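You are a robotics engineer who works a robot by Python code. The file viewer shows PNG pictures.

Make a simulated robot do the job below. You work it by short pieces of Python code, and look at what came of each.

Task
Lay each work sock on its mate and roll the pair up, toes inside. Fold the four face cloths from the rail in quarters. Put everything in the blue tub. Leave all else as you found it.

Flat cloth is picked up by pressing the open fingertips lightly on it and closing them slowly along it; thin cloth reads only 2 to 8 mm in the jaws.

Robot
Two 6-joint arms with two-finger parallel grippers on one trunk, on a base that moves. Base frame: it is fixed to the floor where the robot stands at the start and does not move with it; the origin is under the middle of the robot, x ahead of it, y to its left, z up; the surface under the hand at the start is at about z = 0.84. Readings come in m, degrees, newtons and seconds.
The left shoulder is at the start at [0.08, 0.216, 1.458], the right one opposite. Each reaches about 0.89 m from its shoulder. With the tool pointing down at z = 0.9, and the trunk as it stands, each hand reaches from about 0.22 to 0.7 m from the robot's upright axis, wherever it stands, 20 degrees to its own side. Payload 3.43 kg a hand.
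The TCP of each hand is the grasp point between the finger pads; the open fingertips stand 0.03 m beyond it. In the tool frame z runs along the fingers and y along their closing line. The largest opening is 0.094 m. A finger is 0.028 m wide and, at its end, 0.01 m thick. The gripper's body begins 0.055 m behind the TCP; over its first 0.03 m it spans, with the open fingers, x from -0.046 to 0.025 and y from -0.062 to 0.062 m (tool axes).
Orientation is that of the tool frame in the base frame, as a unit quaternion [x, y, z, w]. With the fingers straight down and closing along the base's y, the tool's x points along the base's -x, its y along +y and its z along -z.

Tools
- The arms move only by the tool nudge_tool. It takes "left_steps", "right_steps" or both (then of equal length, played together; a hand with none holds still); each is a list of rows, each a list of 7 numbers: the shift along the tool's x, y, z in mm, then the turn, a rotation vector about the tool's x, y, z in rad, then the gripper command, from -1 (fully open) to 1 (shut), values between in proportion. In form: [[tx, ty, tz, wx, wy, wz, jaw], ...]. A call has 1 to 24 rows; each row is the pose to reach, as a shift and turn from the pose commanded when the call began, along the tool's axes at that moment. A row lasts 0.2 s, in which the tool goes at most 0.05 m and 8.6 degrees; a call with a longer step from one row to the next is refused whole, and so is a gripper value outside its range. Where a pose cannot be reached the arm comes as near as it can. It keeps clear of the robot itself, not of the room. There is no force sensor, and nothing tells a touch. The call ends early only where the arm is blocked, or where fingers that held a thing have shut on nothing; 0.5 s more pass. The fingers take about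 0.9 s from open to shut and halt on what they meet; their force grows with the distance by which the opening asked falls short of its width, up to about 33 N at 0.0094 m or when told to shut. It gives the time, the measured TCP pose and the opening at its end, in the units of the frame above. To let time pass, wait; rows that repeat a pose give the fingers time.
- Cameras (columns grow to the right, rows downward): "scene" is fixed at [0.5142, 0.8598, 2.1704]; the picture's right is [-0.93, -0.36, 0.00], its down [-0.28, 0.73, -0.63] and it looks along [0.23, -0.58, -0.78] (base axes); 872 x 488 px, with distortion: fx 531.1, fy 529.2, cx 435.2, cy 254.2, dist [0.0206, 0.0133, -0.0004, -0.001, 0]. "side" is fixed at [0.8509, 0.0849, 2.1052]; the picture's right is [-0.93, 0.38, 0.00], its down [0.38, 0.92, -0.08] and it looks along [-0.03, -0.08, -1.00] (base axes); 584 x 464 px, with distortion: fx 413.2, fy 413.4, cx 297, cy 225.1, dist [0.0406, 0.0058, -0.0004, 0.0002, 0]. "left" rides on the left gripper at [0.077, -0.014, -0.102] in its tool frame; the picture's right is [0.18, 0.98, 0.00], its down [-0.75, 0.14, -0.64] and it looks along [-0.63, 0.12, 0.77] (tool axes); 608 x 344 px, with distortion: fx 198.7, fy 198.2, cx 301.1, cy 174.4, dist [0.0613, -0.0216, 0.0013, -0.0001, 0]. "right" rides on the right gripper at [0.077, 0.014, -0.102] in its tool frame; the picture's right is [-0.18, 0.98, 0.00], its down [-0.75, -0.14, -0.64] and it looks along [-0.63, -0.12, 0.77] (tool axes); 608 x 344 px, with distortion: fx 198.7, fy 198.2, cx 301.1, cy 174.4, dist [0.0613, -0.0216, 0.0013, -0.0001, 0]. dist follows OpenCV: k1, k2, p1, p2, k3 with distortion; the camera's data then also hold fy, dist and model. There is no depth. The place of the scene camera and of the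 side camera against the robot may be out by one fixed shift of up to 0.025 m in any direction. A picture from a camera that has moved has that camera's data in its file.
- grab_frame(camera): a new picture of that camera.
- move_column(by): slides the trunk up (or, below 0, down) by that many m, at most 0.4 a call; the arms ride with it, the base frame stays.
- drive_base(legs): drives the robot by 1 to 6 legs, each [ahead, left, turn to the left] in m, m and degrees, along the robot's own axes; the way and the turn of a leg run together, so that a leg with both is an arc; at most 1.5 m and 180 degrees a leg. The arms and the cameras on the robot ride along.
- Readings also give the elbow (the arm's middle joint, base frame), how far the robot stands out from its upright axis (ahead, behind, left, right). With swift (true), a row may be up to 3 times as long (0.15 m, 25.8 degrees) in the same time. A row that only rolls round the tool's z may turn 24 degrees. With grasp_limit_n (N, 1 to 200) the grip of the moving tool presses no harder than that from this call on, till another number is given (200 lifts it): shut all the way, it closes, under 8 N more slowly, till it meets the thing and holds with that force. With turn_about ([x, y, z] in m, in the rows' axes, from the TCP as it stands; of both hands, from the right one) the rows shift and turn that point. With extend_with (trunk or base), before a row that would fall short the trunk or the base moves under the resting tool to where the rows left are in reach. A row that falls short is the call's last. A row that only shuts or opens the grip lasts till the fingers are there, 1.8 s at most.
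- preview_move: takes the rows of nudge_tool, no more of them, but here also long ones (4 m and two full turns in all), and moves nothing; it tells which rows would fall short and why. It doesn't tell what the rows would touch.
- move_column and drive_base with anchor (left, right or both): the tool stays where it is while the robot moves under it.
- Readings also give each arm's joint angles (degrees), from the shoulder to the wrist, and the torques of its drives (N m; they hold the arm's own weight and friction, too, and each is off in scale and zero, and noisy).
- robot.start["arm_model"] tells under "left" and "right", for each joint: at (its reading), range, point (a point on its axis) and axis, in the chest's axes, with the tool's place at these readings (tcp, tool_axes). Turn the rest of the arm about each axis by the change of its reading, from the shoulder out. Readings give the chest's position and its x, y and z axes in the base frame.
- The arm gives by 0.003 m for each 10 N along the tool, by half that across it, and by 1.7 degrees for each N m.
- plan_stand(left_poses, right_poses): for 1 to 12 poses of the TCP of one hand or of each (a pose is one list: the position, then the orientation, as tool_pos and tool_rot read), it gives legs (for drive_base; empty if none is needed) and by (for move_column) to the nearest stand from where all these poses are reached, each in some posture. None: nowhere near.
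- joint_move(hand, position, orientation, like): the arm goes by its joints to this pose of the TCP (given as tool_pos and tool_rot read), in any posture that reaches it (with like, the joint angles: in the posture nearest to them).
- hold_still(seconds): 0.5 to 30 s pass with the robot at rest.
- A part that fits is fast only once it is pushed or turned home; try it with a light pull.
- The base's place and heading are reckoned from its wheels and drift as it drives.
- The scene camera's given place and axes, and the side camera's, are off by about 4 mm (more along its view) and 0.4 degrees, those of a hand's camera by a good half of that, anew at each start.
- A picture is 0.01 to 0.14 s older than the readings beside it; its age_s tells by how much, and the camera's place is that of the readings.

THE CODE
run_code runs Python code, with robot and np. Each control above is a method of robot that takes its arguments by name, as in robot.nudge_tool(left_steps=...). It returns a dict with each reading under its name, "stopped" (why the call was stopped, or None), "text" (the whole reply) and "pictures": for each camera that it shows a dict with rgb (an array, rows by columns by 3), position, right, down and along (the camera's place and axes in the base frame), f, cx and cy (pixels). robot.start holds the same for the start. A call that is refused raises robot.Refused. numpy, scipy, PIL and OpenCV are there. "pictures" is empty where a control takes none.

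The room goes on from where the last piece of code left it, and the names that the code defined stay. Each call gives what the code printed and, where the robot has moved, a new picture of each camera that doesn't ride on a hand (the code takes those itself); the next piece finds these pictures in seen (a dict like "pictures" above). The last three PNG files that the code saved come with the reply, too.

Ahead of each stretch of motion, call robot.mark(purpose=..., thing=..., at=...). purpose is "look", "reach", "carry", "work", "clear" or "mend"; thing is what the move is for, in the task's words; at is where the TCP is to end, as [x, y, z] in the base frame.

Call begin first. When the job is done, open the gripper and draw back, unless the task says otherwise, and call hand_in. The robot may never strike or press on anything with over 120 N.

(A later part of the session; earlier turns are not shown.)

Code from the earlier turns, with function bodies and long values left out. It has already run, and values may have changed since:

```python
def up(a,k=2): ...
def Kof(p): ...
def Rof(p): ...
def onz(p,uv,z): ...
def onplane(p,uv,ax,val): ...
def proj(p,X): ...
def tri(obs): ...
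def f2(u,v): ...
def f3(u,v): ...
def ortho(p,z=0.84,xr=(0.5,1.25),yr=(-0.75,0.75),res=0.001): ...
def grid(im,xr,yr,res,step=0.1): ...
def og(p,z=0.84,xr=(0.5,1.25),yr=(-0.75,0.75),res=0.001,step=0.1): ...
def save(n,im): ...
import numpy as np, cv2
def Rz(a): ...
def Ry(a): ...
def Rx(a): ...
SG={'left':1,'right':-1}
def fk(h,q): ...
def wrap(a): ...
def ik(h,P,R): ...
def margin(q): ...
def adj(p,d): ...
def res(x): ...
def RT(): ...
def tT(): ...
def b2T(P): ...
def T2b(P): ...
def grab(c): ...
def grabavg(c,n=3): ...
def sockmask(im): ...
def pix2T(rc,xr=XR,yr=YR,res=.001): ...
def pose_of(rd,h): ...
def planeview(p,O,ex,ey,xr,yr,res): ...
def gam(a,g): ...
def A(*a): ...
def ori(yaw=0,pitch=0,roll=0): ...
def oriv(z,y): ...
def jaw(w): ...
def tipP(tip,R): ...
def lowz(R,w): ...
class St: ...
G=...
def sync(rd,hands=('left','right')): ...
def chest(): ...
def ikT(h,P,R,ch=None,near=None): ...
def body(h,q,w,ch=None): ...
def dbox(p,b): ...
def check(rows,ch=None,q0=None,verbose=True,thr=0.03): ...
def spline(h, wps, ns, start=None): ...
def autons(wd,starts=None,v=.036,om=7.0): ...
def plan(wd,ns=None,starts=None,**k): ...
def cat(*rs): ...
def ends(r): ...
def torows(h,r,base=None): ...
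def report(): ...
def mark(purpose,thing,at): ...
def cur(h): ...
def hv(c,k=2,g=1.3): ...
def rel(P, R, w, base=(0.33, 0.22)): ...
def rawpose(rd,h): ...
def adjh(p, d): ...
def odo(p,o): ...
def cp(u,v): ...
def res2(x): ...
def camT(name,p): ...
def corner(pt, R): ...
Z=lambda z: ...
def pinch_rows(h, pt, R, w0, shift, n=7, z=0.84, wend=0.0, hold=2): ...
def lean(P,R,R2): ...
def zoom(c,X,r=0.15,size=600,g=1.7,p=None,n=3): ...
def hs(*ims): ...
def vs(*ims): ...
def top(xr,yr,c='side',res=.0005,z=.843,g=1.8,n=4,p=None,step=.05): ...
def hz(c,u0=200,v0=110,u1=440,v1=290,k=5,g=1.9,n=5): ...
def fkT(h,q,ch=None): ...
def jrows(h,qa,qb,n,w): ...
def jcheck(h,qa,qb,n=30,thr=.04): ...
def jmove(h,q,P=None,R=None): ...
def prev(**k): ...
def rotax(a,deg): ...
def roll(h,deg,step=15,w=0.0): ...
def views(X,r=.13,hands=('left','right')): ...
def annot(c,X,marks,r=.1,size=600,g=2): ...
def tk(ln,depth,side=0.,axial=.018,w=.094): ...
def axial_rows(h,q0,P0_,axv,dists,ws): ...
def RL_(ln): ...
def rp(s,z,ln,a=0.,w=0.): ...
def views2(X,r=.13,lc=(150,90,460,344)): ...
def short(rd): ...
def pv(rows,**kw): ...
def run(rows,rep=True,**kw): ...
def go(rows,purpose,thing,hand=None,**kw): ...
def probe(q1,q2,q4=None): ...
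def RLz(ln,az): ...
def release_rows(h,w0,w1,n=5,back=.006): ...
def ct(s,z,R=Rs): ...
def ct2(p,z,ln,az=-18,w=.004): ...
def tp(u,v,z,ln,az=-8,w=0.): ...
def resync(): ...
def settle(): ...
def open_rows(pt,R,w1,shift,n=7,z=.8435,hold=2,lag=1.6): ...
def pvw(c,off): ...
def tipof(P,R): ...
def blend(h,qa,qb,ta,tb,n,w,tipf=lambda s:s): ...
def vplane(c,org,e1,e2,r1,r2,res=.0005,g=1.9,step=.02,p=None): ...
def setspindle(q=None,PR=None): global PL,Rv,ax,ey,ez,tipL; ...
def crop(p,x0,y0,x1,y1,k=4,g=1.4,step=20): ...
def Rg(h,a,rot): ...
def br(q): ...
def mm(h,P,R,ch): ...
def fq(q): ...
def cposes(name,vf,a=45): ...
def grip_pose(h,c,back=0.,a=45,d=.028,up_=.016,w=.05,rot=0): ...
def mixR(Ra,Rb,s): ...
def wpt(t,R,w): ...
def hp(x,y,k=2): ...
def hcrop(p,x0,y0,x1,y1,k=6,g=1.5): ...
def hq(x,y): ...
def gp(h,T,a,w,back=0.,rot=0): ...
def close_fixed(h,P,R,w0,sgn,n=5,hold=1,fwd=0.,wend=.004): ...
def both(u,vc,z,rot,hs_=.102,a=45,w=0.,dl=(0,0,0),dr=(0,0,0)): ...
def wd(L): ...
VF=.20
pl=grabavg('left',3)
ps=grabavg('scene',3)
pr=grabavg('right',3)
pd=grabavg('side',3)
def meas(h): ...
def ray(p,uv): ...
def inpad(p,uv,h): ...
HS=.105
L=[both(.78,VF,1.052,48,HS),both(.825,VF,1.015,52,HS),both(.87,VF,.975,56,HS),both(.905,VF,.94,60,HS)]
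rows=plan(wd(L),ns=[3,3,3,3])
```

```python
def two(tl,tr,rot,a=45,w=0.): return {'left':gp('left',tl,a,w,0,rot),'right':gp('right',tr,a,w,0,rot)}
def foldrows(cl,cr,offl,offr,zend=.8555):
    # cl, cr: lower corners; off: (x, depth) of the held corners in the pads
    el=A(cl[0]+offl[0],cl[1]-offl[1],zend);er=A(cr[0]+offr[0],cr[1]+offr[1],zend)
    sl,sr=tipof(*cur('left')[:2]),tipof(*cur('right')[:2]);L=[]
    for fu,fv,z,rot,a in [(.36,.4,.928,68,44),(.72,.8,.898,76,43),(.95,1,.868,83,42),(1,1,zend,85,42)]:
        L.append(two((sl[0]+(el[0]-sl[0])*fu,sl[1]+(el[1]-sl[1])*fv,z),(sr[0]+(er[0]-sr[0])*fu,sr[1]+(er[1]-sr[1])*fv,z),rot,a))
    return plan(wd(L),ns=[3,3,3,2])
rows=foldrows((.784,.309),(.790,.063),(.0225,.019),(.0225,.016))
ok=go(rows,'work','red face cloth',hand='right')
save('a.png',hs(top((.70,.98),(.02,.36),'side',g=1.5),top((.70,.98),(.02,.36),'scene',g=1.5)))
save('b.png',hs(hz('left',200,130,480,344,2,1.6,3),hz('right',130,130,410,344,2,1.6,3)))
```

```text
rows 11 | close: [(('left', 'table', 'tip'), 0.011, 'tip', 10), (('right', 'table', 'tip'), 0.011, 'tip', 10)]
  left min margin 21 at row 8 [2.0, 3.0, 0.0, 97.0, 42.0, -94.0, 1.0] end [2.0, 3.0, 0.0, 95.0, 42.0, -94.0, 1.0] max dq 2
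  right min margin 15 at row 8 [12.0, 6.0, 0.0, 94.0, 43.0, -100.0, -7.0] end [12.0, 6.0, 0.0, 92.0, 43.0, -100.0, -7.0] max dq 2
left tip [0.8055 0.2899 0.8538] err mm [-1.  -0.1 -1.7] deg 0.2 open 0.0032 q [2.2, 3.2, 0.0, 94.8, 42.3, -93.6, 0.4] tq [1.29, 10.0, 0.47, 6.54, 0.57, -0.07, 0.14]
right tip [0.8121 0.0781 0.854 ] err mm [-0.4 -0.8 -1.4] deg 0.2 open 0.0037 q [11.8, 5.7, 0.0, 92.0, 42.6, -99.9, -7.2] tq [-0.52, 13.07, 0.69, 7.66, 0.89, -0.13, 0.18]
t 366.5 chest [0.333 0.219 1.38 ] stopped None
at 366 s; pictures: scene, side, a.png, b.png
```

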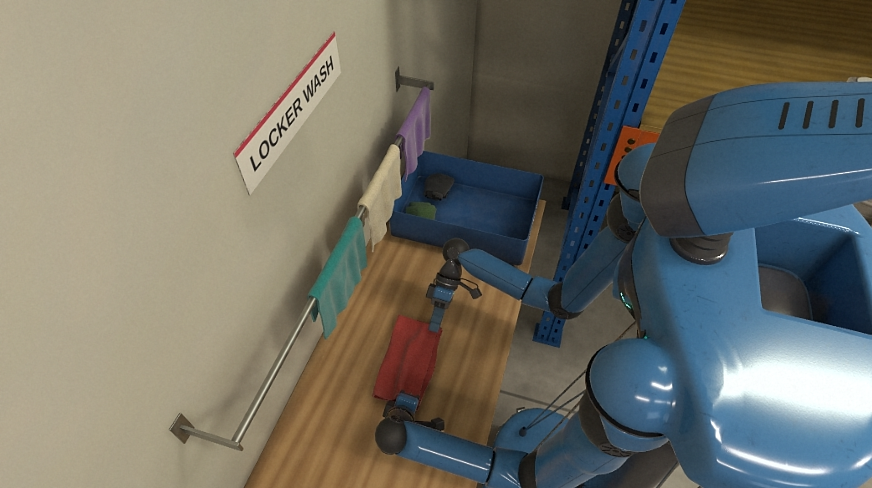

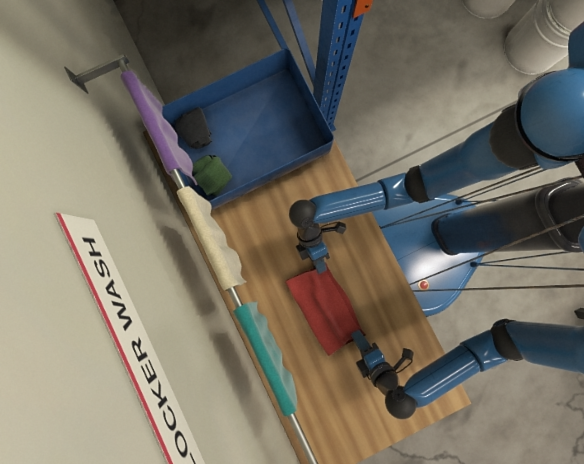

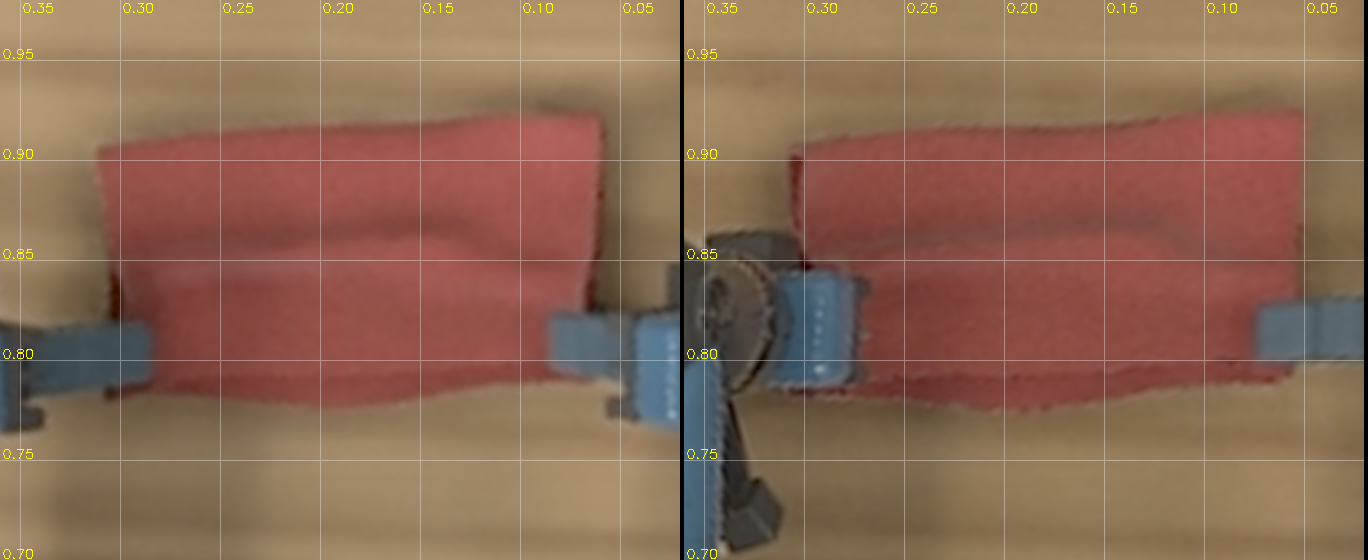

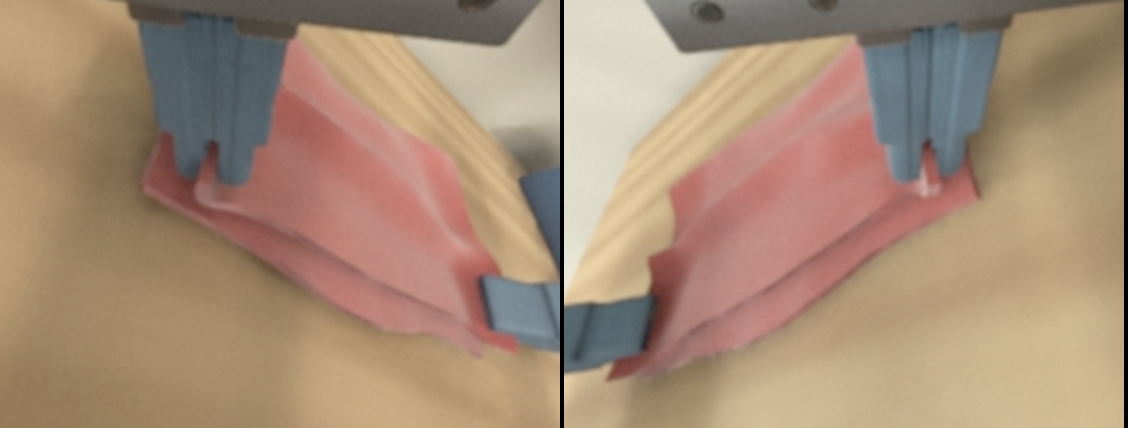

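```python
RD=ori(0,0,0)
def release_side(h,du=-.004):
    P,R,_=cur(h);s=SG[h];yu=R[:,1]*np.sign(R[2,1]);out=[]
    for f,w,o,z in [(0,0,0,0),(.25,.012,0,0),(.8,.018,.001,0),(1,.018,.007,.002),(1,.018,.017,.006),(1,.02,.028,.014)]:
        out.append((P+A(du,s*o,z)+yu*.007*f,R,w))
    return out
rl={h:release_side(h) for h in SG}
st={h:rl[h][-1] for h in SG}
nx=plan({'left':[wpt((.815,.335,.90),mixR(st['left'][1],RD,.5),.04),wpt((.835,.295,.905),RD,.055)],
         'right':[wpt((.82,.02,.905),mixR(st['right'][1],RD,.4),.04),wpt((.84,-.06,.92),mixR(st['right'][1],RD,.75),.06)]},ns=[3,4],starts=st)
ok=go(cat(rl,nx),'clear','red face cloth',hand='left')
save('a.png',hs(top((.70,.98),(.02,.36),'side',g=1.5,z=.846),top((.70,.98),(.02,.36),'scene',g=1.5,z=.846)))
save('b.png',hs(top((.70,.98),(.16,.40),'left',g=1.5,z=.846),top((.70,.98),(-.02,.22),'right',g=1.5,z=.846)))
save('c.png',hs(hv('left',1),hv('right',1)))
```

```text
rows 13 | close: [(('left', 'table', 'tip'), 0.008, 'tip', 1), (('right', 'table', 'tip'), 0.008, 'tip', 1)]
  left min margin 1 at row 12 [-18.0, 17.0, 0.0, 98.0, -0.0, -114.0, 18.0] end [-18.0, 17.0, 0.0, 98.0, -0.0, -114.0, 18.0] max dq 7
  right min margin -3 at row 12 [14.0, 16.0, 0.0, 101.0, 12.0, -118.0, -9.0] end [14.0, 16.0, 0.0, 101.0, 12.0, -118.0, -9.0] max dq 5
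PREVIEW right hand would fall short: row 11, 12, 13 (row 11: joint 5 at its end (1 is at the shoulder); short by 0.006 m and 1.0 degrees; the last pose is in reach with the trunk moved by 0.05 m; with extend_with the robot looks for a place from which the rows are in reach)
at 366 s; pictures: scene, side, a.png, b.png, c.png
```

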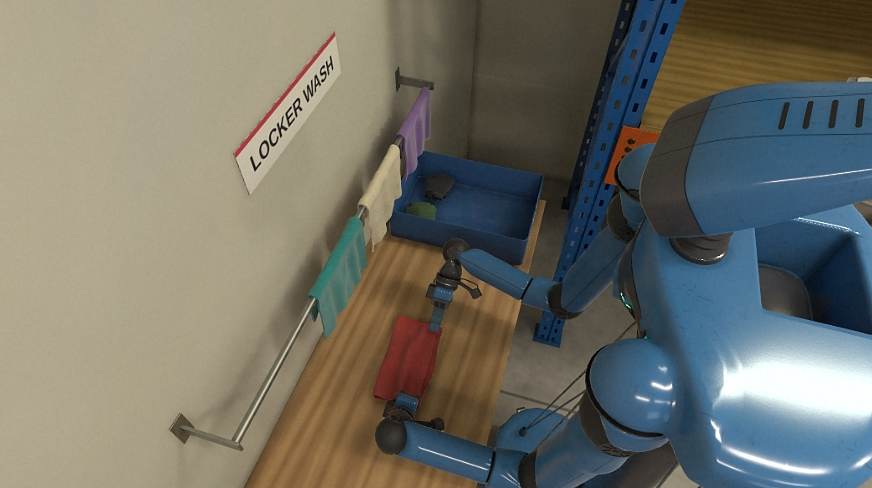

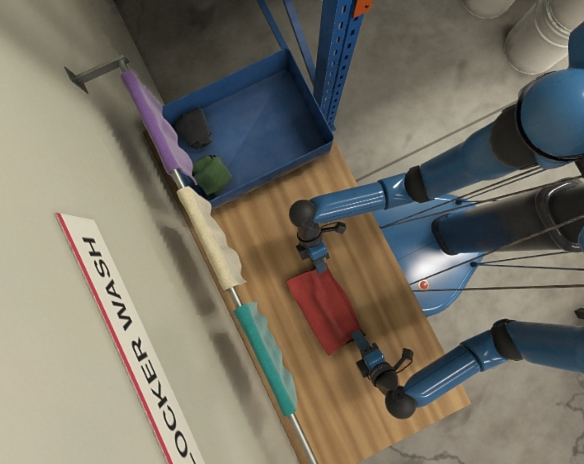

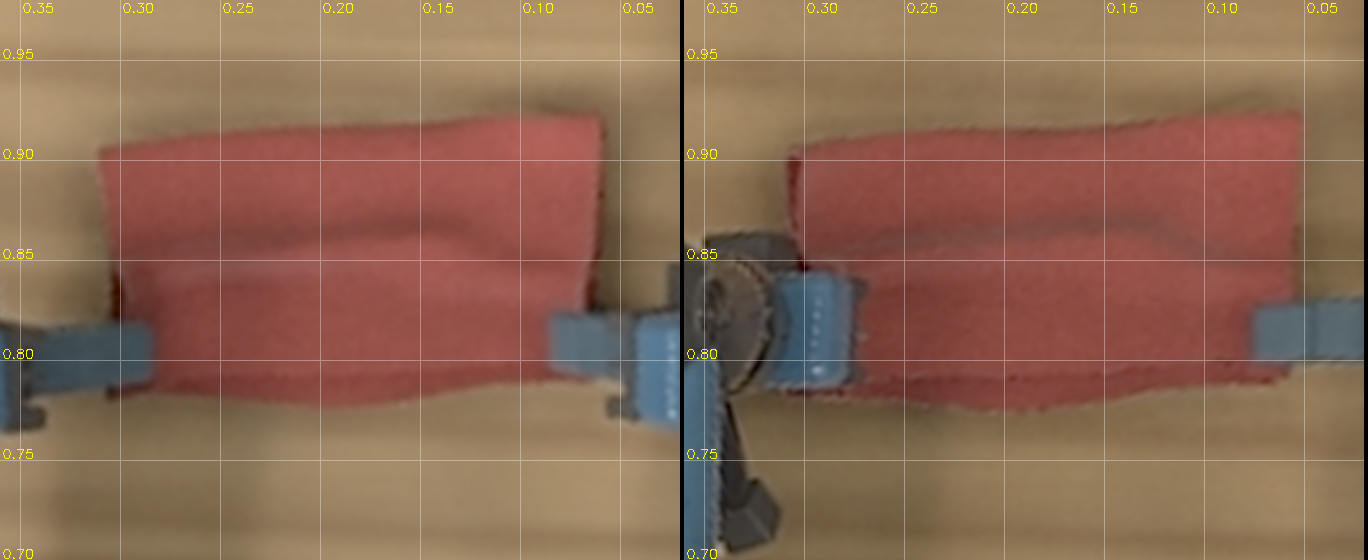

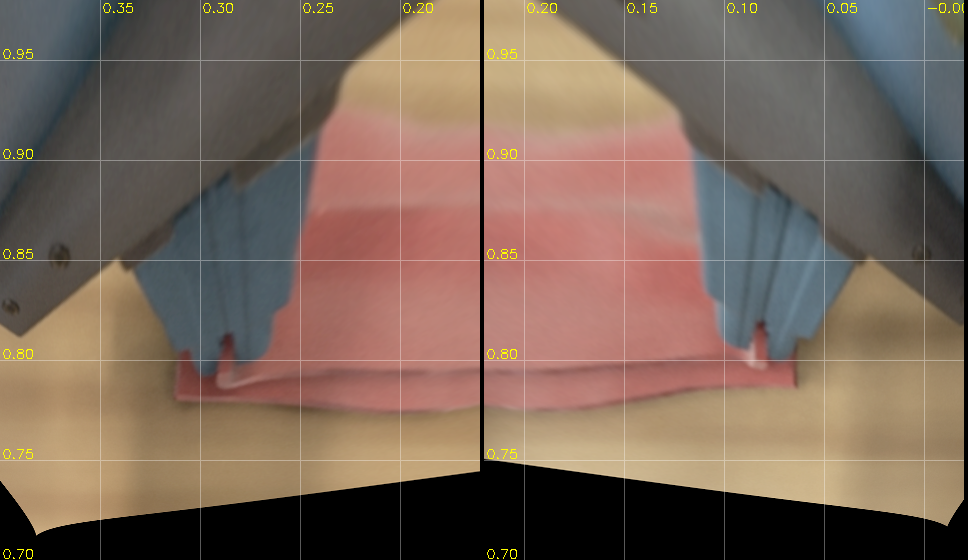

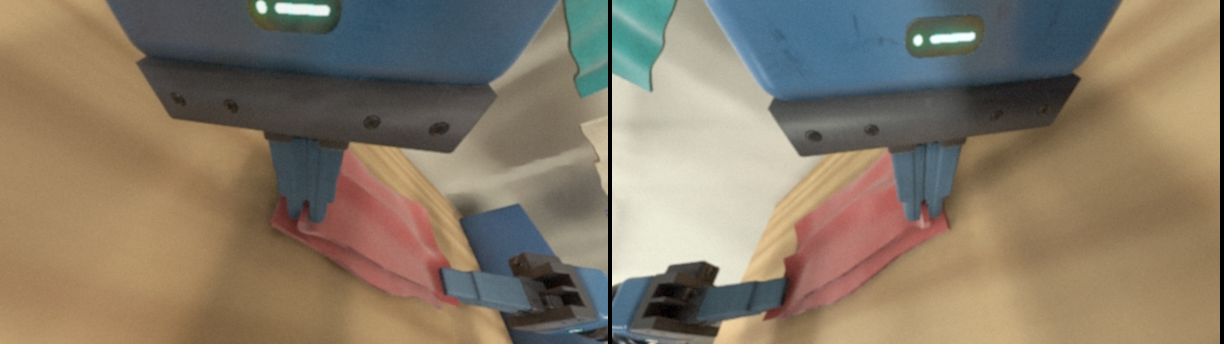

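```python
rl={h:release_side(h,-.006) for h in SG}
ok=go(rl,'clear','red face cloth',hand='left')
if ok:
    rd=robot.move_column(by=.06);sync(rd);G.log.append(rd['text'])
    Rl=cur('left')[1];Rr=cur('right')[1]
    nx=plan({'left':[wpt((.835,.295,.905),RD,.055)],'right':[wpt((.84,-.06,.92),mixR(Rr,RD,.6),.06)]},ns=[6])
    go(nx,'reach','red face cloth',hand='left')
save('a.png',hs(top((.70,.98),(.02,.36),'side',g=1.5,z=.846),top((.70,.98),(.02,.36),'scene',g=1.5,z=.846)))
save('b.png',hs(top((.70,.98),(.16,.40),'left',g=1.5,z=.846),top((.70,.98),(-.02,.22),'right',g=1.5,z=.846)))
save('c.png',hs(hv('left',1),hv('right',1)))
```

```text
rows 6 | close: [(('left', 'table', 'tip'), 0.008, 'tip', 1), (('right', 'table', 'tip'), 0.008, 'tip', 1)]
  left min margin 16 at row 5 [6.0, 3.0, 0.0, 99.0, 43.0, -99.0, 0.0] end [6.0, 3.0, 0.0, 99.0, 43.0, -99.0, 0.0] max dq 2
  right min margin 10 at row 5 [15.0, 6.0, 0.0, 95.0, 43.0, -105.0, -7.0] end [15.0, 6.0, 0.0, 95.0, 43.0, -105.0, -7.0] max dq 2
left tip [0.7991 0.3125 0.8725] err mm [-1.  -0.2 -1.7] deg 0.2 open 0.0211 q [5.7, 2.5, 0.0, 98.9, 42.9, -98.5, 0.2] tq [-0.09, 10.6, 0.68, 6.41, 0.73, -0.08, 0.1]
right tip [0.8059 0.0556 0.8727] err mm [-0.2 -0.5 -1.4] deg 0.2 open 0.0207 q [15.2, 5.7, 0.0, 95.3, 43.0, -104.6, -7.4] tq [-0.36, 13.69, 0.74, 7.22, 1.04, -0.06, 0.11]
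t 368.2 chest [0.333 0.219 1.38 ] stopped None
rows 6 | close: []
  left min margin 11 at row 5 [-18.0, 14.0, 0.0, 90.0, -0.0, -104.0, 18.0] end [-18.0, 14.0, 0.0, 90.0, -0.0, -104.0, 18.0] max dq 7
  right min margin 7 at row 4 [17.0, 13.0, 0.0, 92.0, 22.0, -108.0, -12.0] end [17.0, 14.0, 0.0, 91.0, 17.0, -108.0, -13.0] max dq 4
left tip [0.8353 0.2948 0.9051] err mm [ 0.2 -0.3  0.1] deg 0.3 open 0.0554 q [-18.3, 14.4, 0.0, 89.7, -0.2, -104.0, 18.3] tq [0.97, 12.72, 0.33, 6.23, 0.01, -0.15, 0.04]
right tip [ 0.8394 -0.0603  0.9209] err mm [-0.7 -0.4  0.9] deg 0.2 open 0.0598 q [17.3, 14.0, 0.0, 91.4, 17.6, -107.9, -13.0] tq [-0.15, 15.58, 0.87, 7.95, 0.53, -0.21, 0.09]
t 371.3 chest [0.333 0.219 1.44 ] stopped None
at 371 s; pictures: scene, side, a.png, b.png, c.png
```

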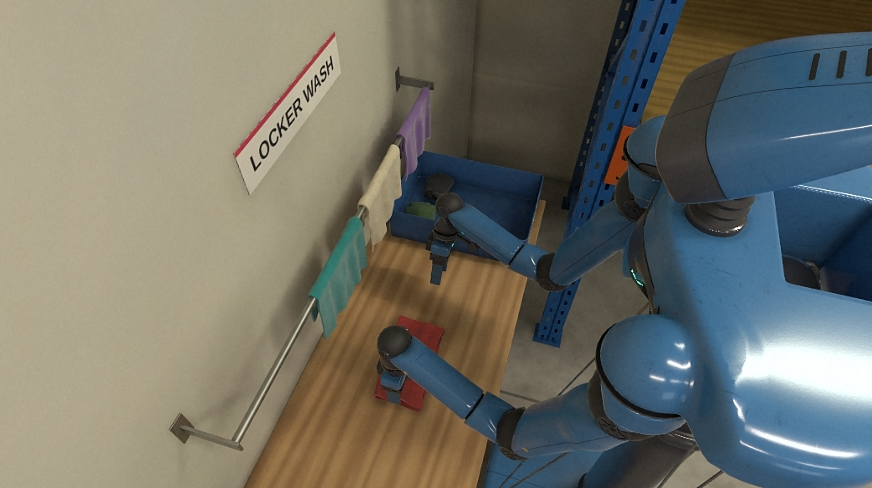

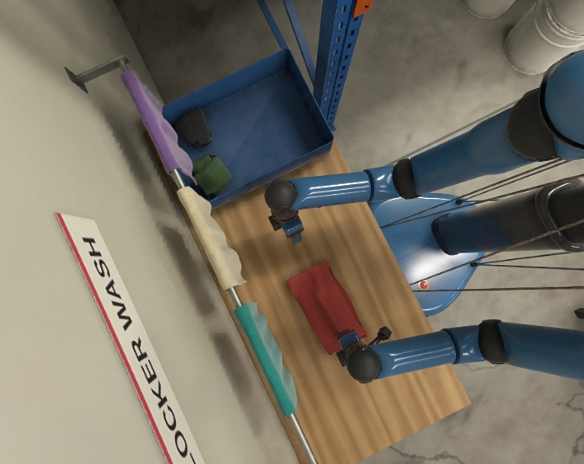

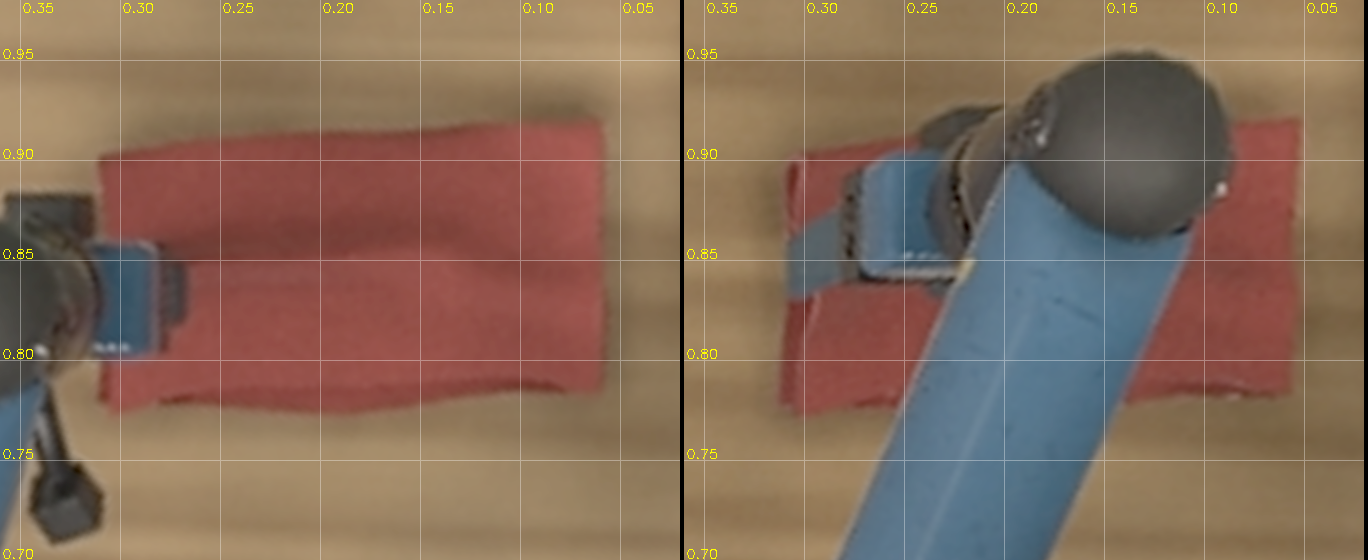

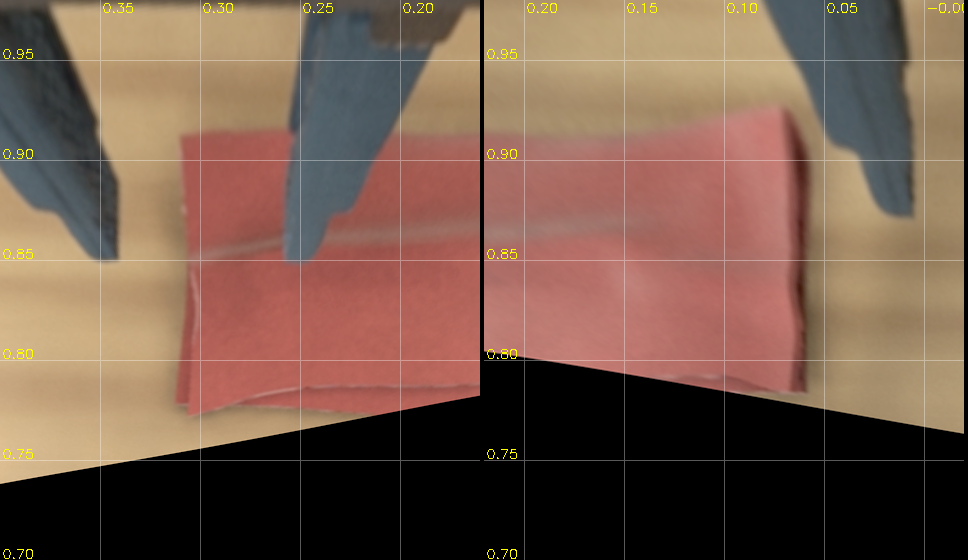

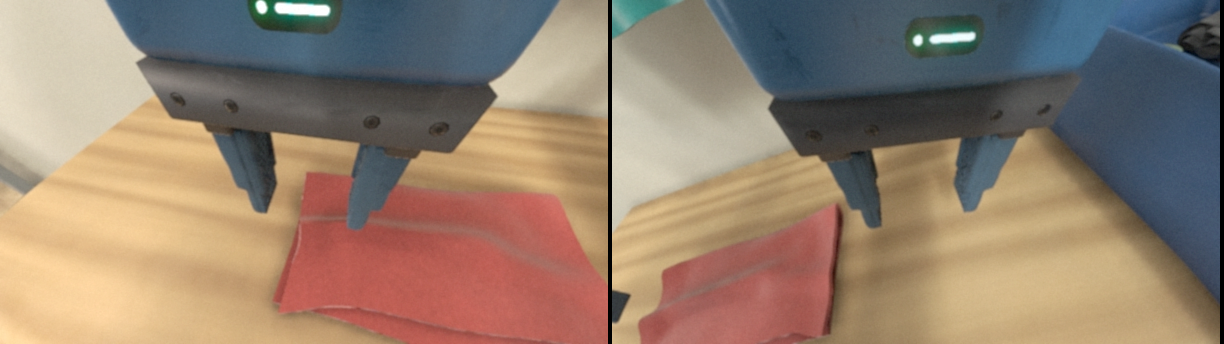

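```python
rows=plan({'left':[wpt((.833,.275,.866),RD,.05),wpt((.833,.2725,.8435),RD,.05)]},ns=[2,3])
go(rows,'reach','red face cloth')
save('a.png',hz('left',200,130,440,344,4,1.5,3))
```

```text
rows 5 | close: [(('left', 'table', 'tip'), 0.004, 'tip', 4)]
  left min margin 15 at row 0 [-20.0, 15.0, 0.0, 85.0, -0.0, -100.0, 20.0] end [-21.0, 15.0, 0.0, 78.0, -0.0, -93.0, 21.0] max dq 3
left tip [0.833  0.2732 0.8469] err mm [-0.2  0.7  3.4] deg 0.5 open 0.0501 q [-20.9, 15.0, 0.0, 78.4, -0.2, -93.1, 21.0] tq [0.72, 10.9, 0.71, 4.39, 0.22, 0.08, 0.1]
right tip [ 0.8384 -0.0599  0.9213] err mm [-1.6  0.   1.3] deg 0.3 open 0.0598 q [17.3, 13.9, 0.0, 91.3, 17.6, -107.9, -13.0] tq [-0.75, 16.28, 0.99, 7.94, 0.56, -0.19, 0.1]
t 372.7 chest [0.332 0.219 1.44 ] stopped None
at 373 s; pictures: scene, side, a.png
```

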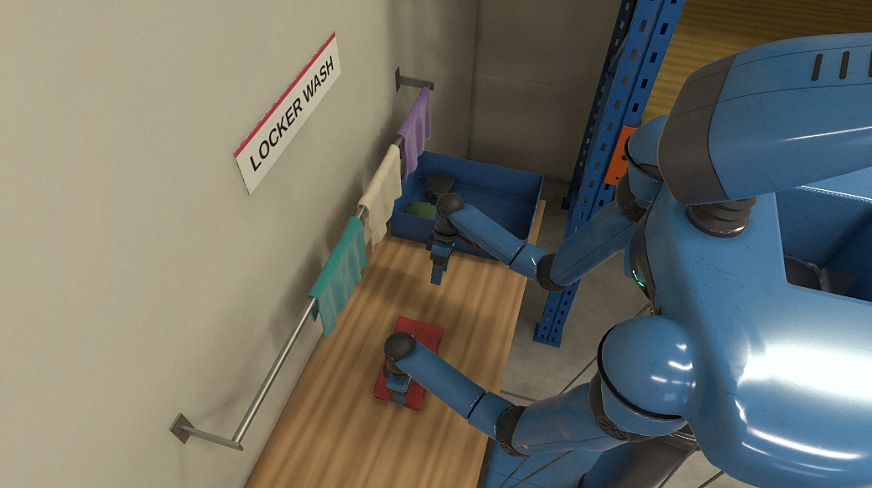

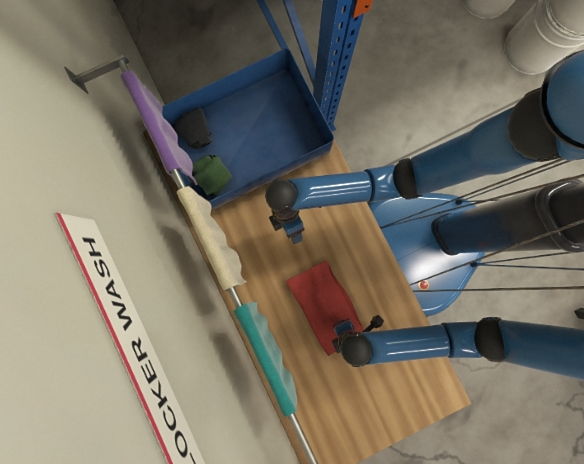

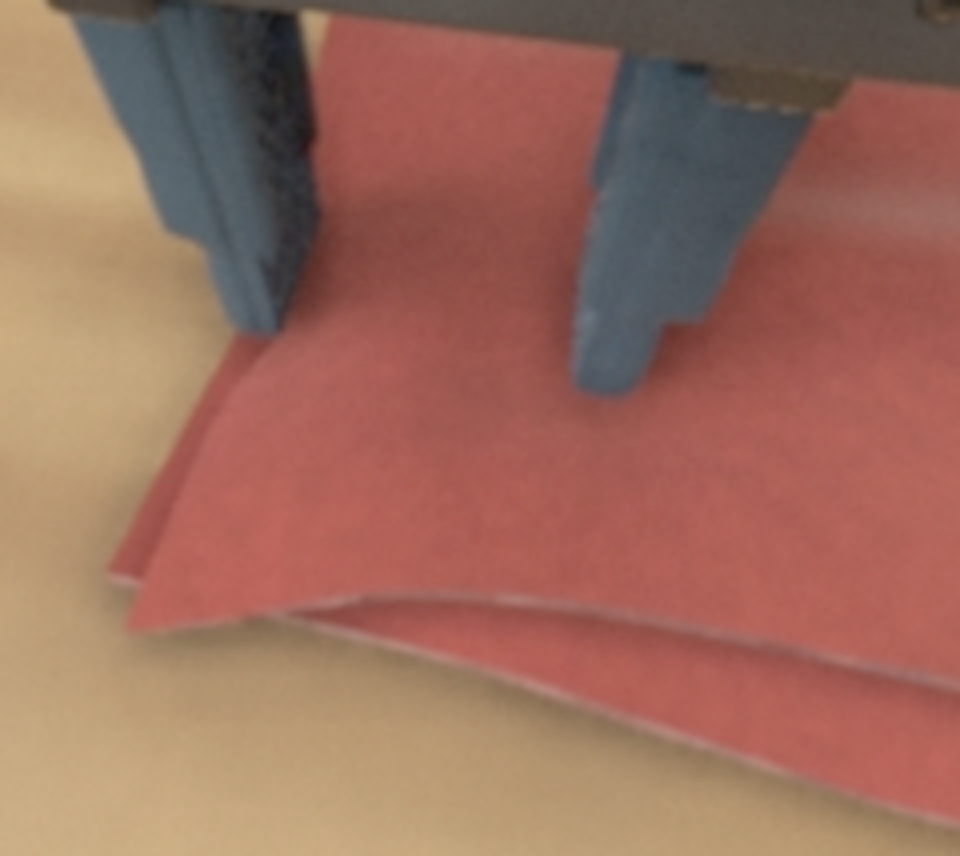

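```python
def pinch2(h,c,w0,wfin,sv,z,R=None,n=7,hold=2):
    # c: (u,v) of the TCP at the start; the TCP slides by sv*(w0-wfin)/2 along v so that one finger stays
    R=RD if R is None else R;out=[]
    for i in range(1,n+hold+1):
        w=max(w0*(1-i/n),0.);wl=max(w0*(1-max(i-1,0)/n),wfin)
        out.append(wpt((c[0],c[1]+sv*(w0-wl)/2,z),R,w))
    return out
r=pinch2('left',(.833,.2725),.05,.015,-1,.8445)
mark('work','red face cloth',r[-1][0]);run({'left':r})
save('a.png',hs(hz('left',200,130,440,344,4,1.5,3)))
save('b.png',hs(zoom('scene',A(.84,.26,.86),.12,600,1.6,n=2),zoom('side',A(.84,.26,.86),.12,600,1.6,n=2)))
```

```text
left tip [0.8337 0.2554 0.8482] err mm [0.6 0.3 3.7] deg 0.3 open 0.0099 q [-23.0, 16.3, 0.0, 76.8, -0.2, -93.0, 23.2] tq [-0.76, 10.5, 0.7, 3.86, 0.42, 0.07, 0.19]
right tip [ 0.8387 -0.0601  0.9212] err mm [-1.4 -0.2  1.2] deg 0.3 open 0.0598 q [17.3, 13.9, 0.0, 91.4, 17.6, -107.9, -13.0] tq [-0.65, 16.08, 0.56, 7.71, 0.57, -0.15, 0.08]
t 375.4 chest [0.332 0.219 1.44 ] stopped None
at 375 s; pictures: scene, side, a.png, b.png
```

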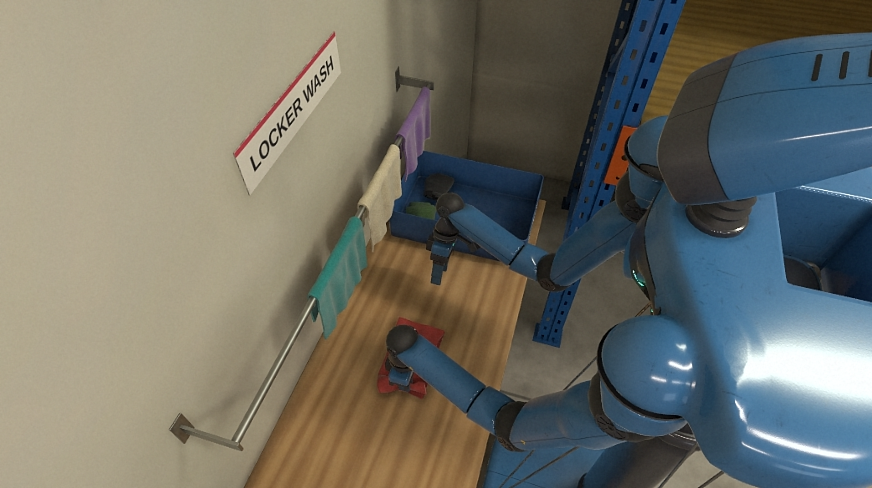

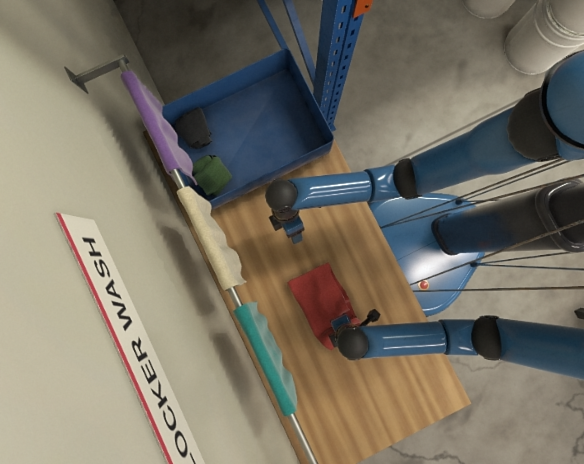

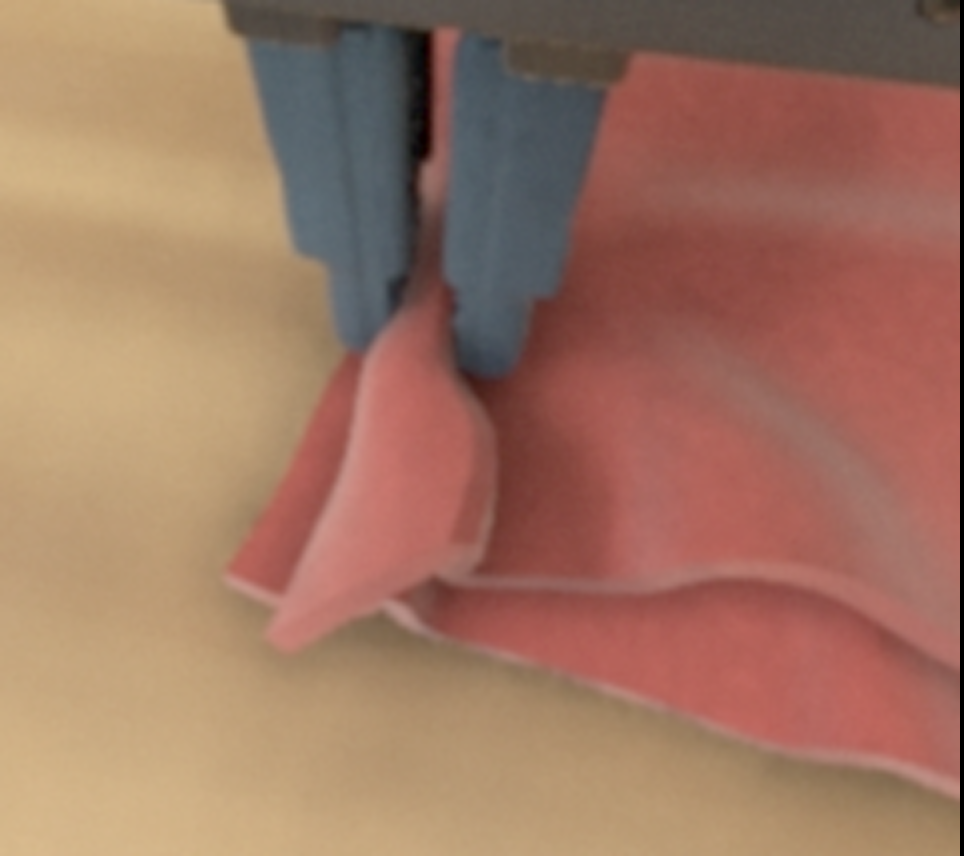

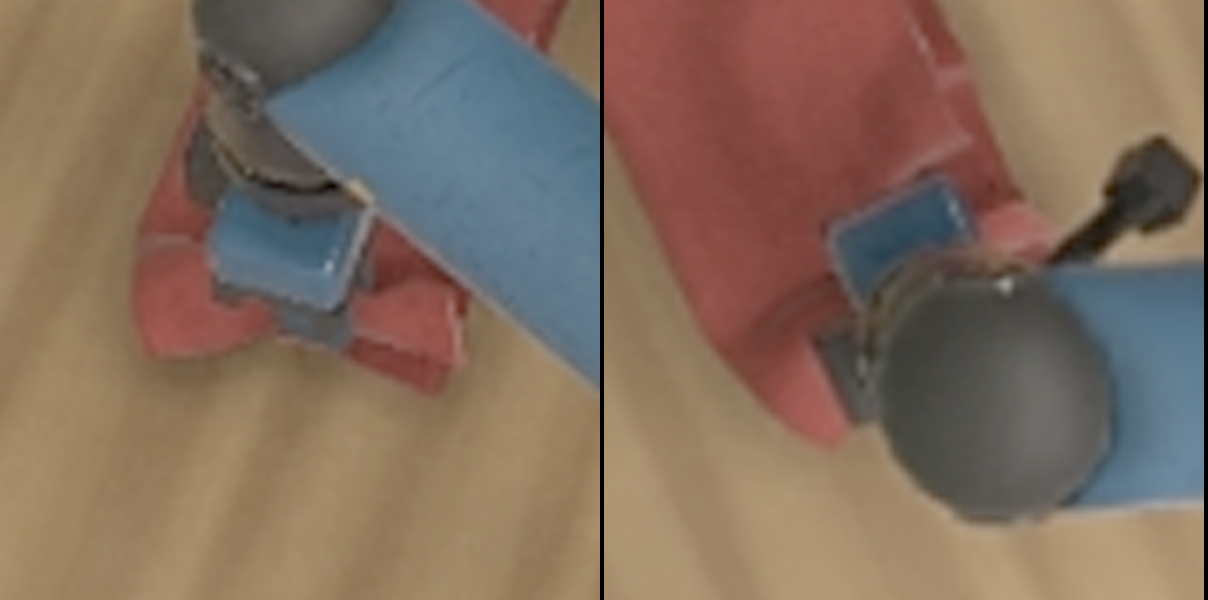

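```python
def Rlean(l,p=0): return Rx(l)@ori(0,p,0)
print(Rlean(20)[:,2])
rows=plan({'left':[wpt((.834,.252,.868),RD,0),wpt((.835,.232,.90),RD,0)]},ns=[3,3])
go(rows,'work','red face cloth')
save('a.png',hs(hv('left',1),hv('right',1)))
save('b.png',hs(zoom('scene',A(.84,.23,.87),.14,600,1.6,n=2),zoom('side',A(.84,.2,.86),.16,600,1.6,n=2)))
```

```text
[ 0.      0.342  -0.9397]
rows 6 | close: [(('left', 'table', 'tip'), 0.011, 'tip', 0)]
  left min margin 14 at row 5 [-25.0, 18.0, 0.0, 83.0, 0.0, -101.0, 26.0] end [-25.0, 18.0, 0.0, 83.0, 0.0, -101.0, 26.0] max dq 2
left tip [0.8348 0.2313 0.9   ] err mm [-0.2 -0.7  0. ] deg 0.1 open 0.0089 q [-25.6, 18.3, 0.0, 83.3, -0.1, -101.6, 25.7] tq [1.23, 14.57, 0.47, 6.61, 0.02, -0.13, 0.02]
right tip [ 0.8394 -0.0602  0.9208] err mm [-0.6 -0.4  0.8] deg 0.3 open 0.0598 q [17.3, 13.9, 0.0, 91.4, 17.6, -107.9, -12.9] tq [-0.22, 15.58, 0.9, 7.03, 0.52, -0.12, 0.06]
t 377.2 chest [0.334 0.219 1.44 ] stopped None
at 377 s; pictures: scene, side, a.png, b.png
```

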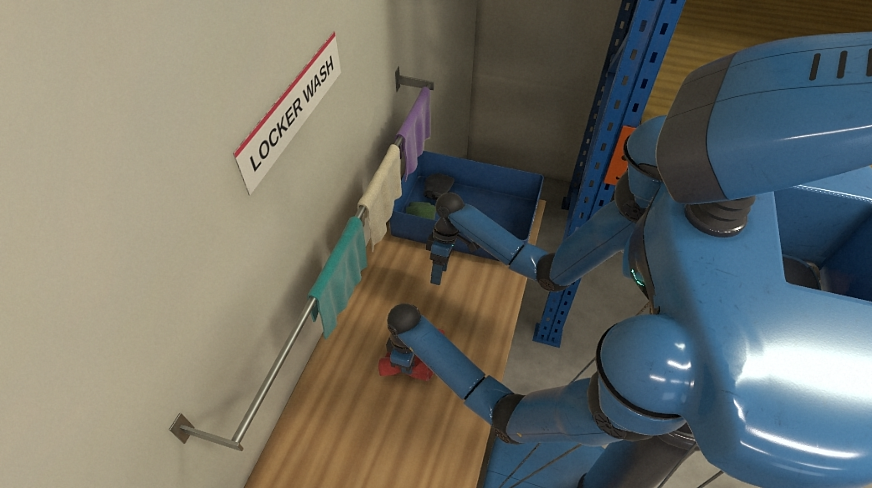

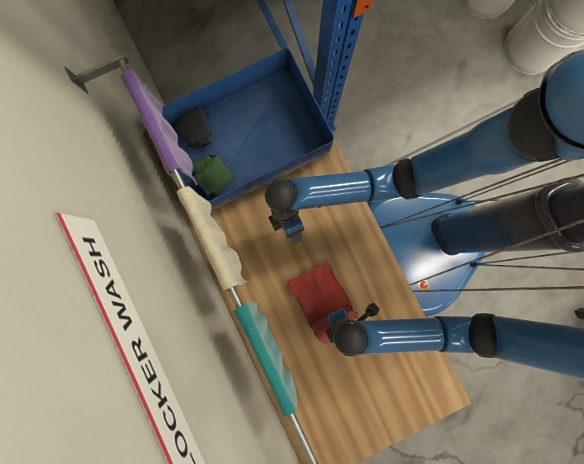

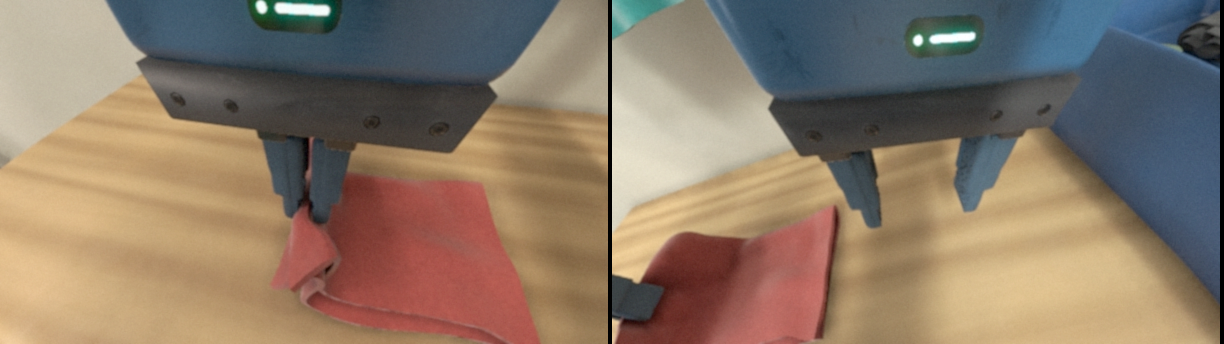

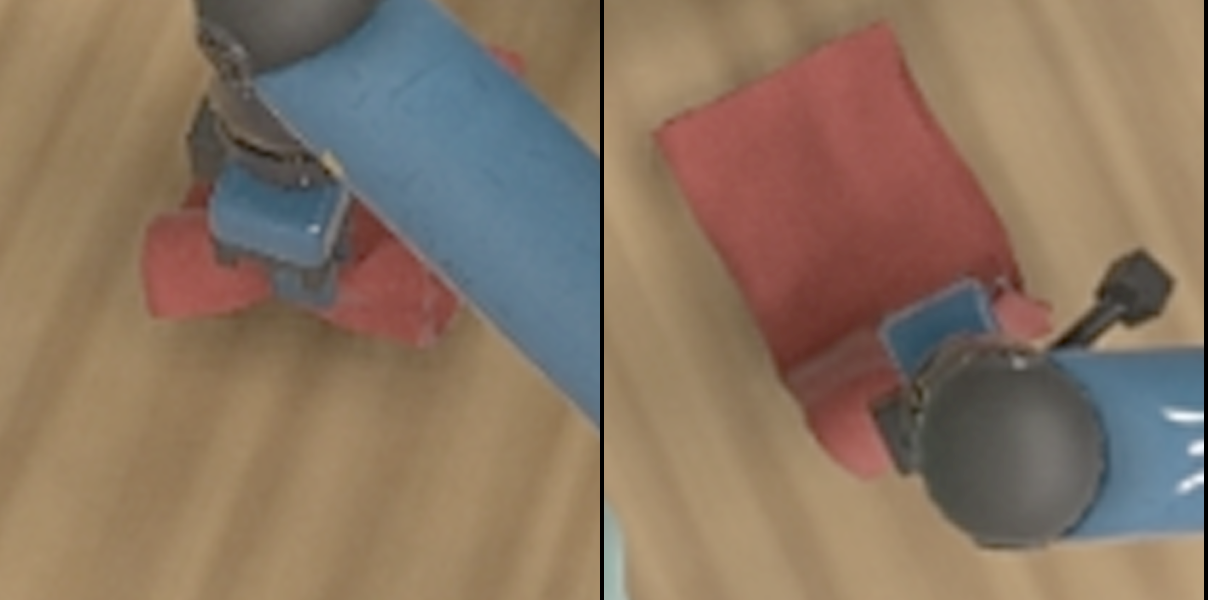

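```python
Pr,Rr,wr=cur('right');Pr2=Pr+A(0,-.03,0)
rows=plan({'left':[wpt((.838,.19,.908),Rlean(8,2),0),wpt((.842,.148,.892),Rlean(15,4),0),wpt((.843,.121,.862),Rlean(18,4),0)],
           'right':[((Pr+Pr2)/2,Rr,wr),(Pr2,Rr,wr),(Pr2,Rr,wr)]},ns=[3,3,4])
go(rows,'work','red face cloth',hand='left')
save('a.png',hs(hv('left',1),hv('right',1)))
save('b.png',hs(top((.72,.98),(0,.26),'side',g=1.5,z=.85),top((.72,.98),(0,.26),'scene',g=1.5,z=.85),top((.72,.98),(0,.26),'left',g=1.5,z=.85)))
```

```text
rows 10 | close: []
  left min margin 13 at row 1 [-31.0, 22.0, 0.0, 79.0, -5.0, -102.0, 30.0] end [-43.0, 40.0, 0.0, 38.0, -16.0, -88.0, 44.0] max dq 6
  right min margin 7 at row 5 [21.0, 16.0, 0.0, 89.0, 17.0, -108.0, -17.0] end [21.0, 16.0, 0.0, 89.0, 17.0, -108.0, -17.0] max dq 1
left tip [0.8431 0.1208 0.8628] err mm [-0.1 -0.3  0.7] deg 0.6 open 0.0089 q [-43.1, 40.3, 0.0, 37.6, -16.3, -87.7, 44.4] tq [0.53, 17.98, 0.88, 5.13, 0.12, 0.03, 0.1]
right tip [ 0.8395 -0.0895  0.9202] err mm [-0.5  0.5  0.2] deg 0.2 open 0.0598 q [20.8, 15.5, 0.0, 89.0, 17.4, -108.2, -16.7] tq [-0.3, 16.49, 0.87, 7.39, 0.53, -0.17, 0.12]
t 379.6 chest [0.333 0.219 1.44 ] stopped None
at 380 s; pictures: scene, side, a.png, b.png
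```

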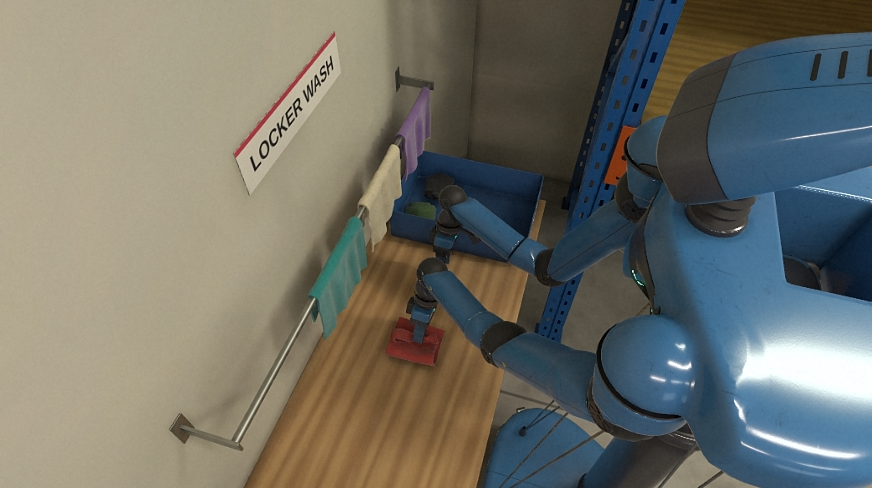

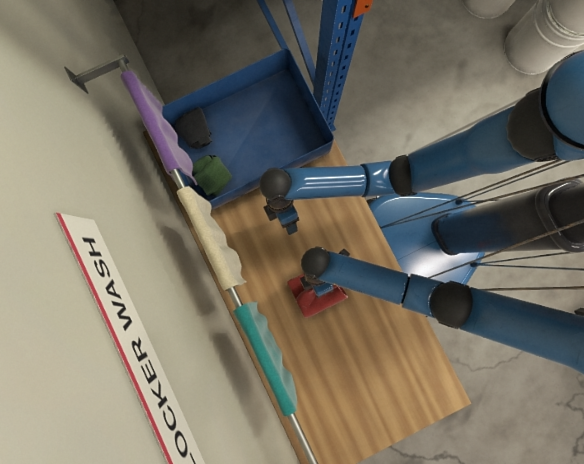

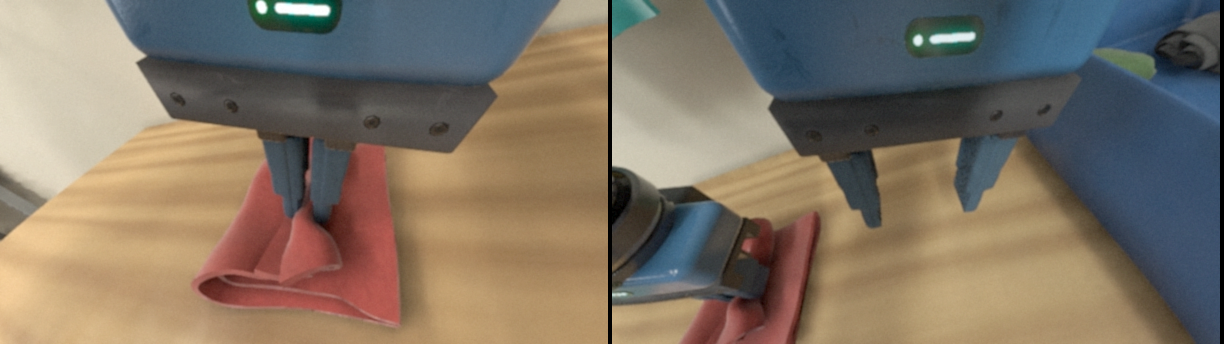

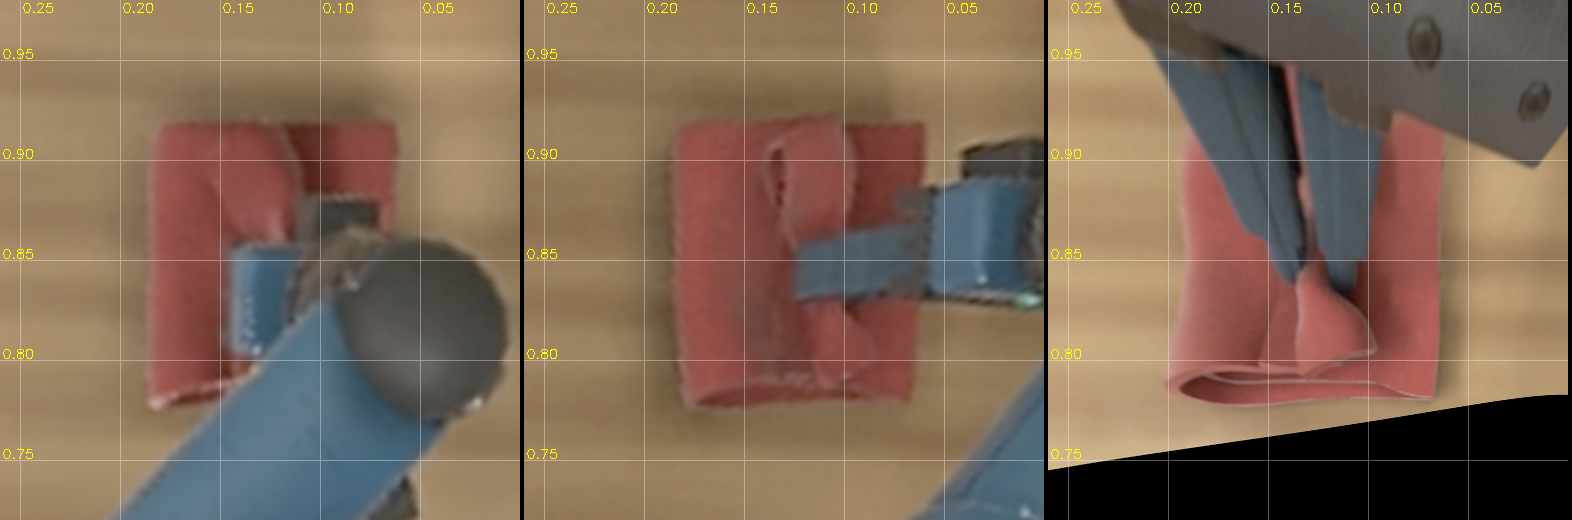

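```python
P,R,_=cur('left');t0=tipof(P,R);r=[]
for i,(w,f) in enumerate([(.02,0),(.035,.25),(.05,.6),(.06,.9),(.06,1)]):
    Rq=Rlean(18-10*f,4);r.append(wpt(t0+A(0,-.026*f,.006*f),Rq,w))
go({'left':r},'clear','red face cloth')
save('a.png',hs(hz('left',170,130,440,344,3,1.5,3),hz('right',60,180,300,344,3,1.5,3)))
save('b.png',hs(top((.72,.98),(0,.26),'side',g=1.5,z=.85),top((.72,.98),(0,.26),'scene',g=1.5,z=.85)))
```

```text
rows 5 | close: []
  left min margin 28 at row 1 [-43.0, 39.0, 0.0, 41.0, -14.0, -87.0, 44.0] end [-42.0, 36.0, 0.0, 48.0, -9.0, -86.0, 42.0] max dq 4
left tip [0.8426 0.0952 0.8679] err mm [-0.5  0.1 -0.1] deg 0.2 open 0.0601 q [-41.9, 35.9, 0.0, 48.4, -8.8, -86.7, 42.7] tq [0.63, 18.56, 0.63, 5.87, -0.2, -0.19, 0.02]
right tip [ 0.8399 -0.0898  0.9206] err mm [-0.1  0.1  0.6] deg 0.3 open 0.0598 q [20.9, 15.6, 0.0, 89.1, 17.4, -108.3, -16.6] tq [-0.49, 16.35, 0.44, 7.57, 0.51, -0.18, 0.06]
t 381.1 chest [0.333 0.219 1.44 ] stopped None
at 381 s; pictures: scene, side, a.png, b.png
```

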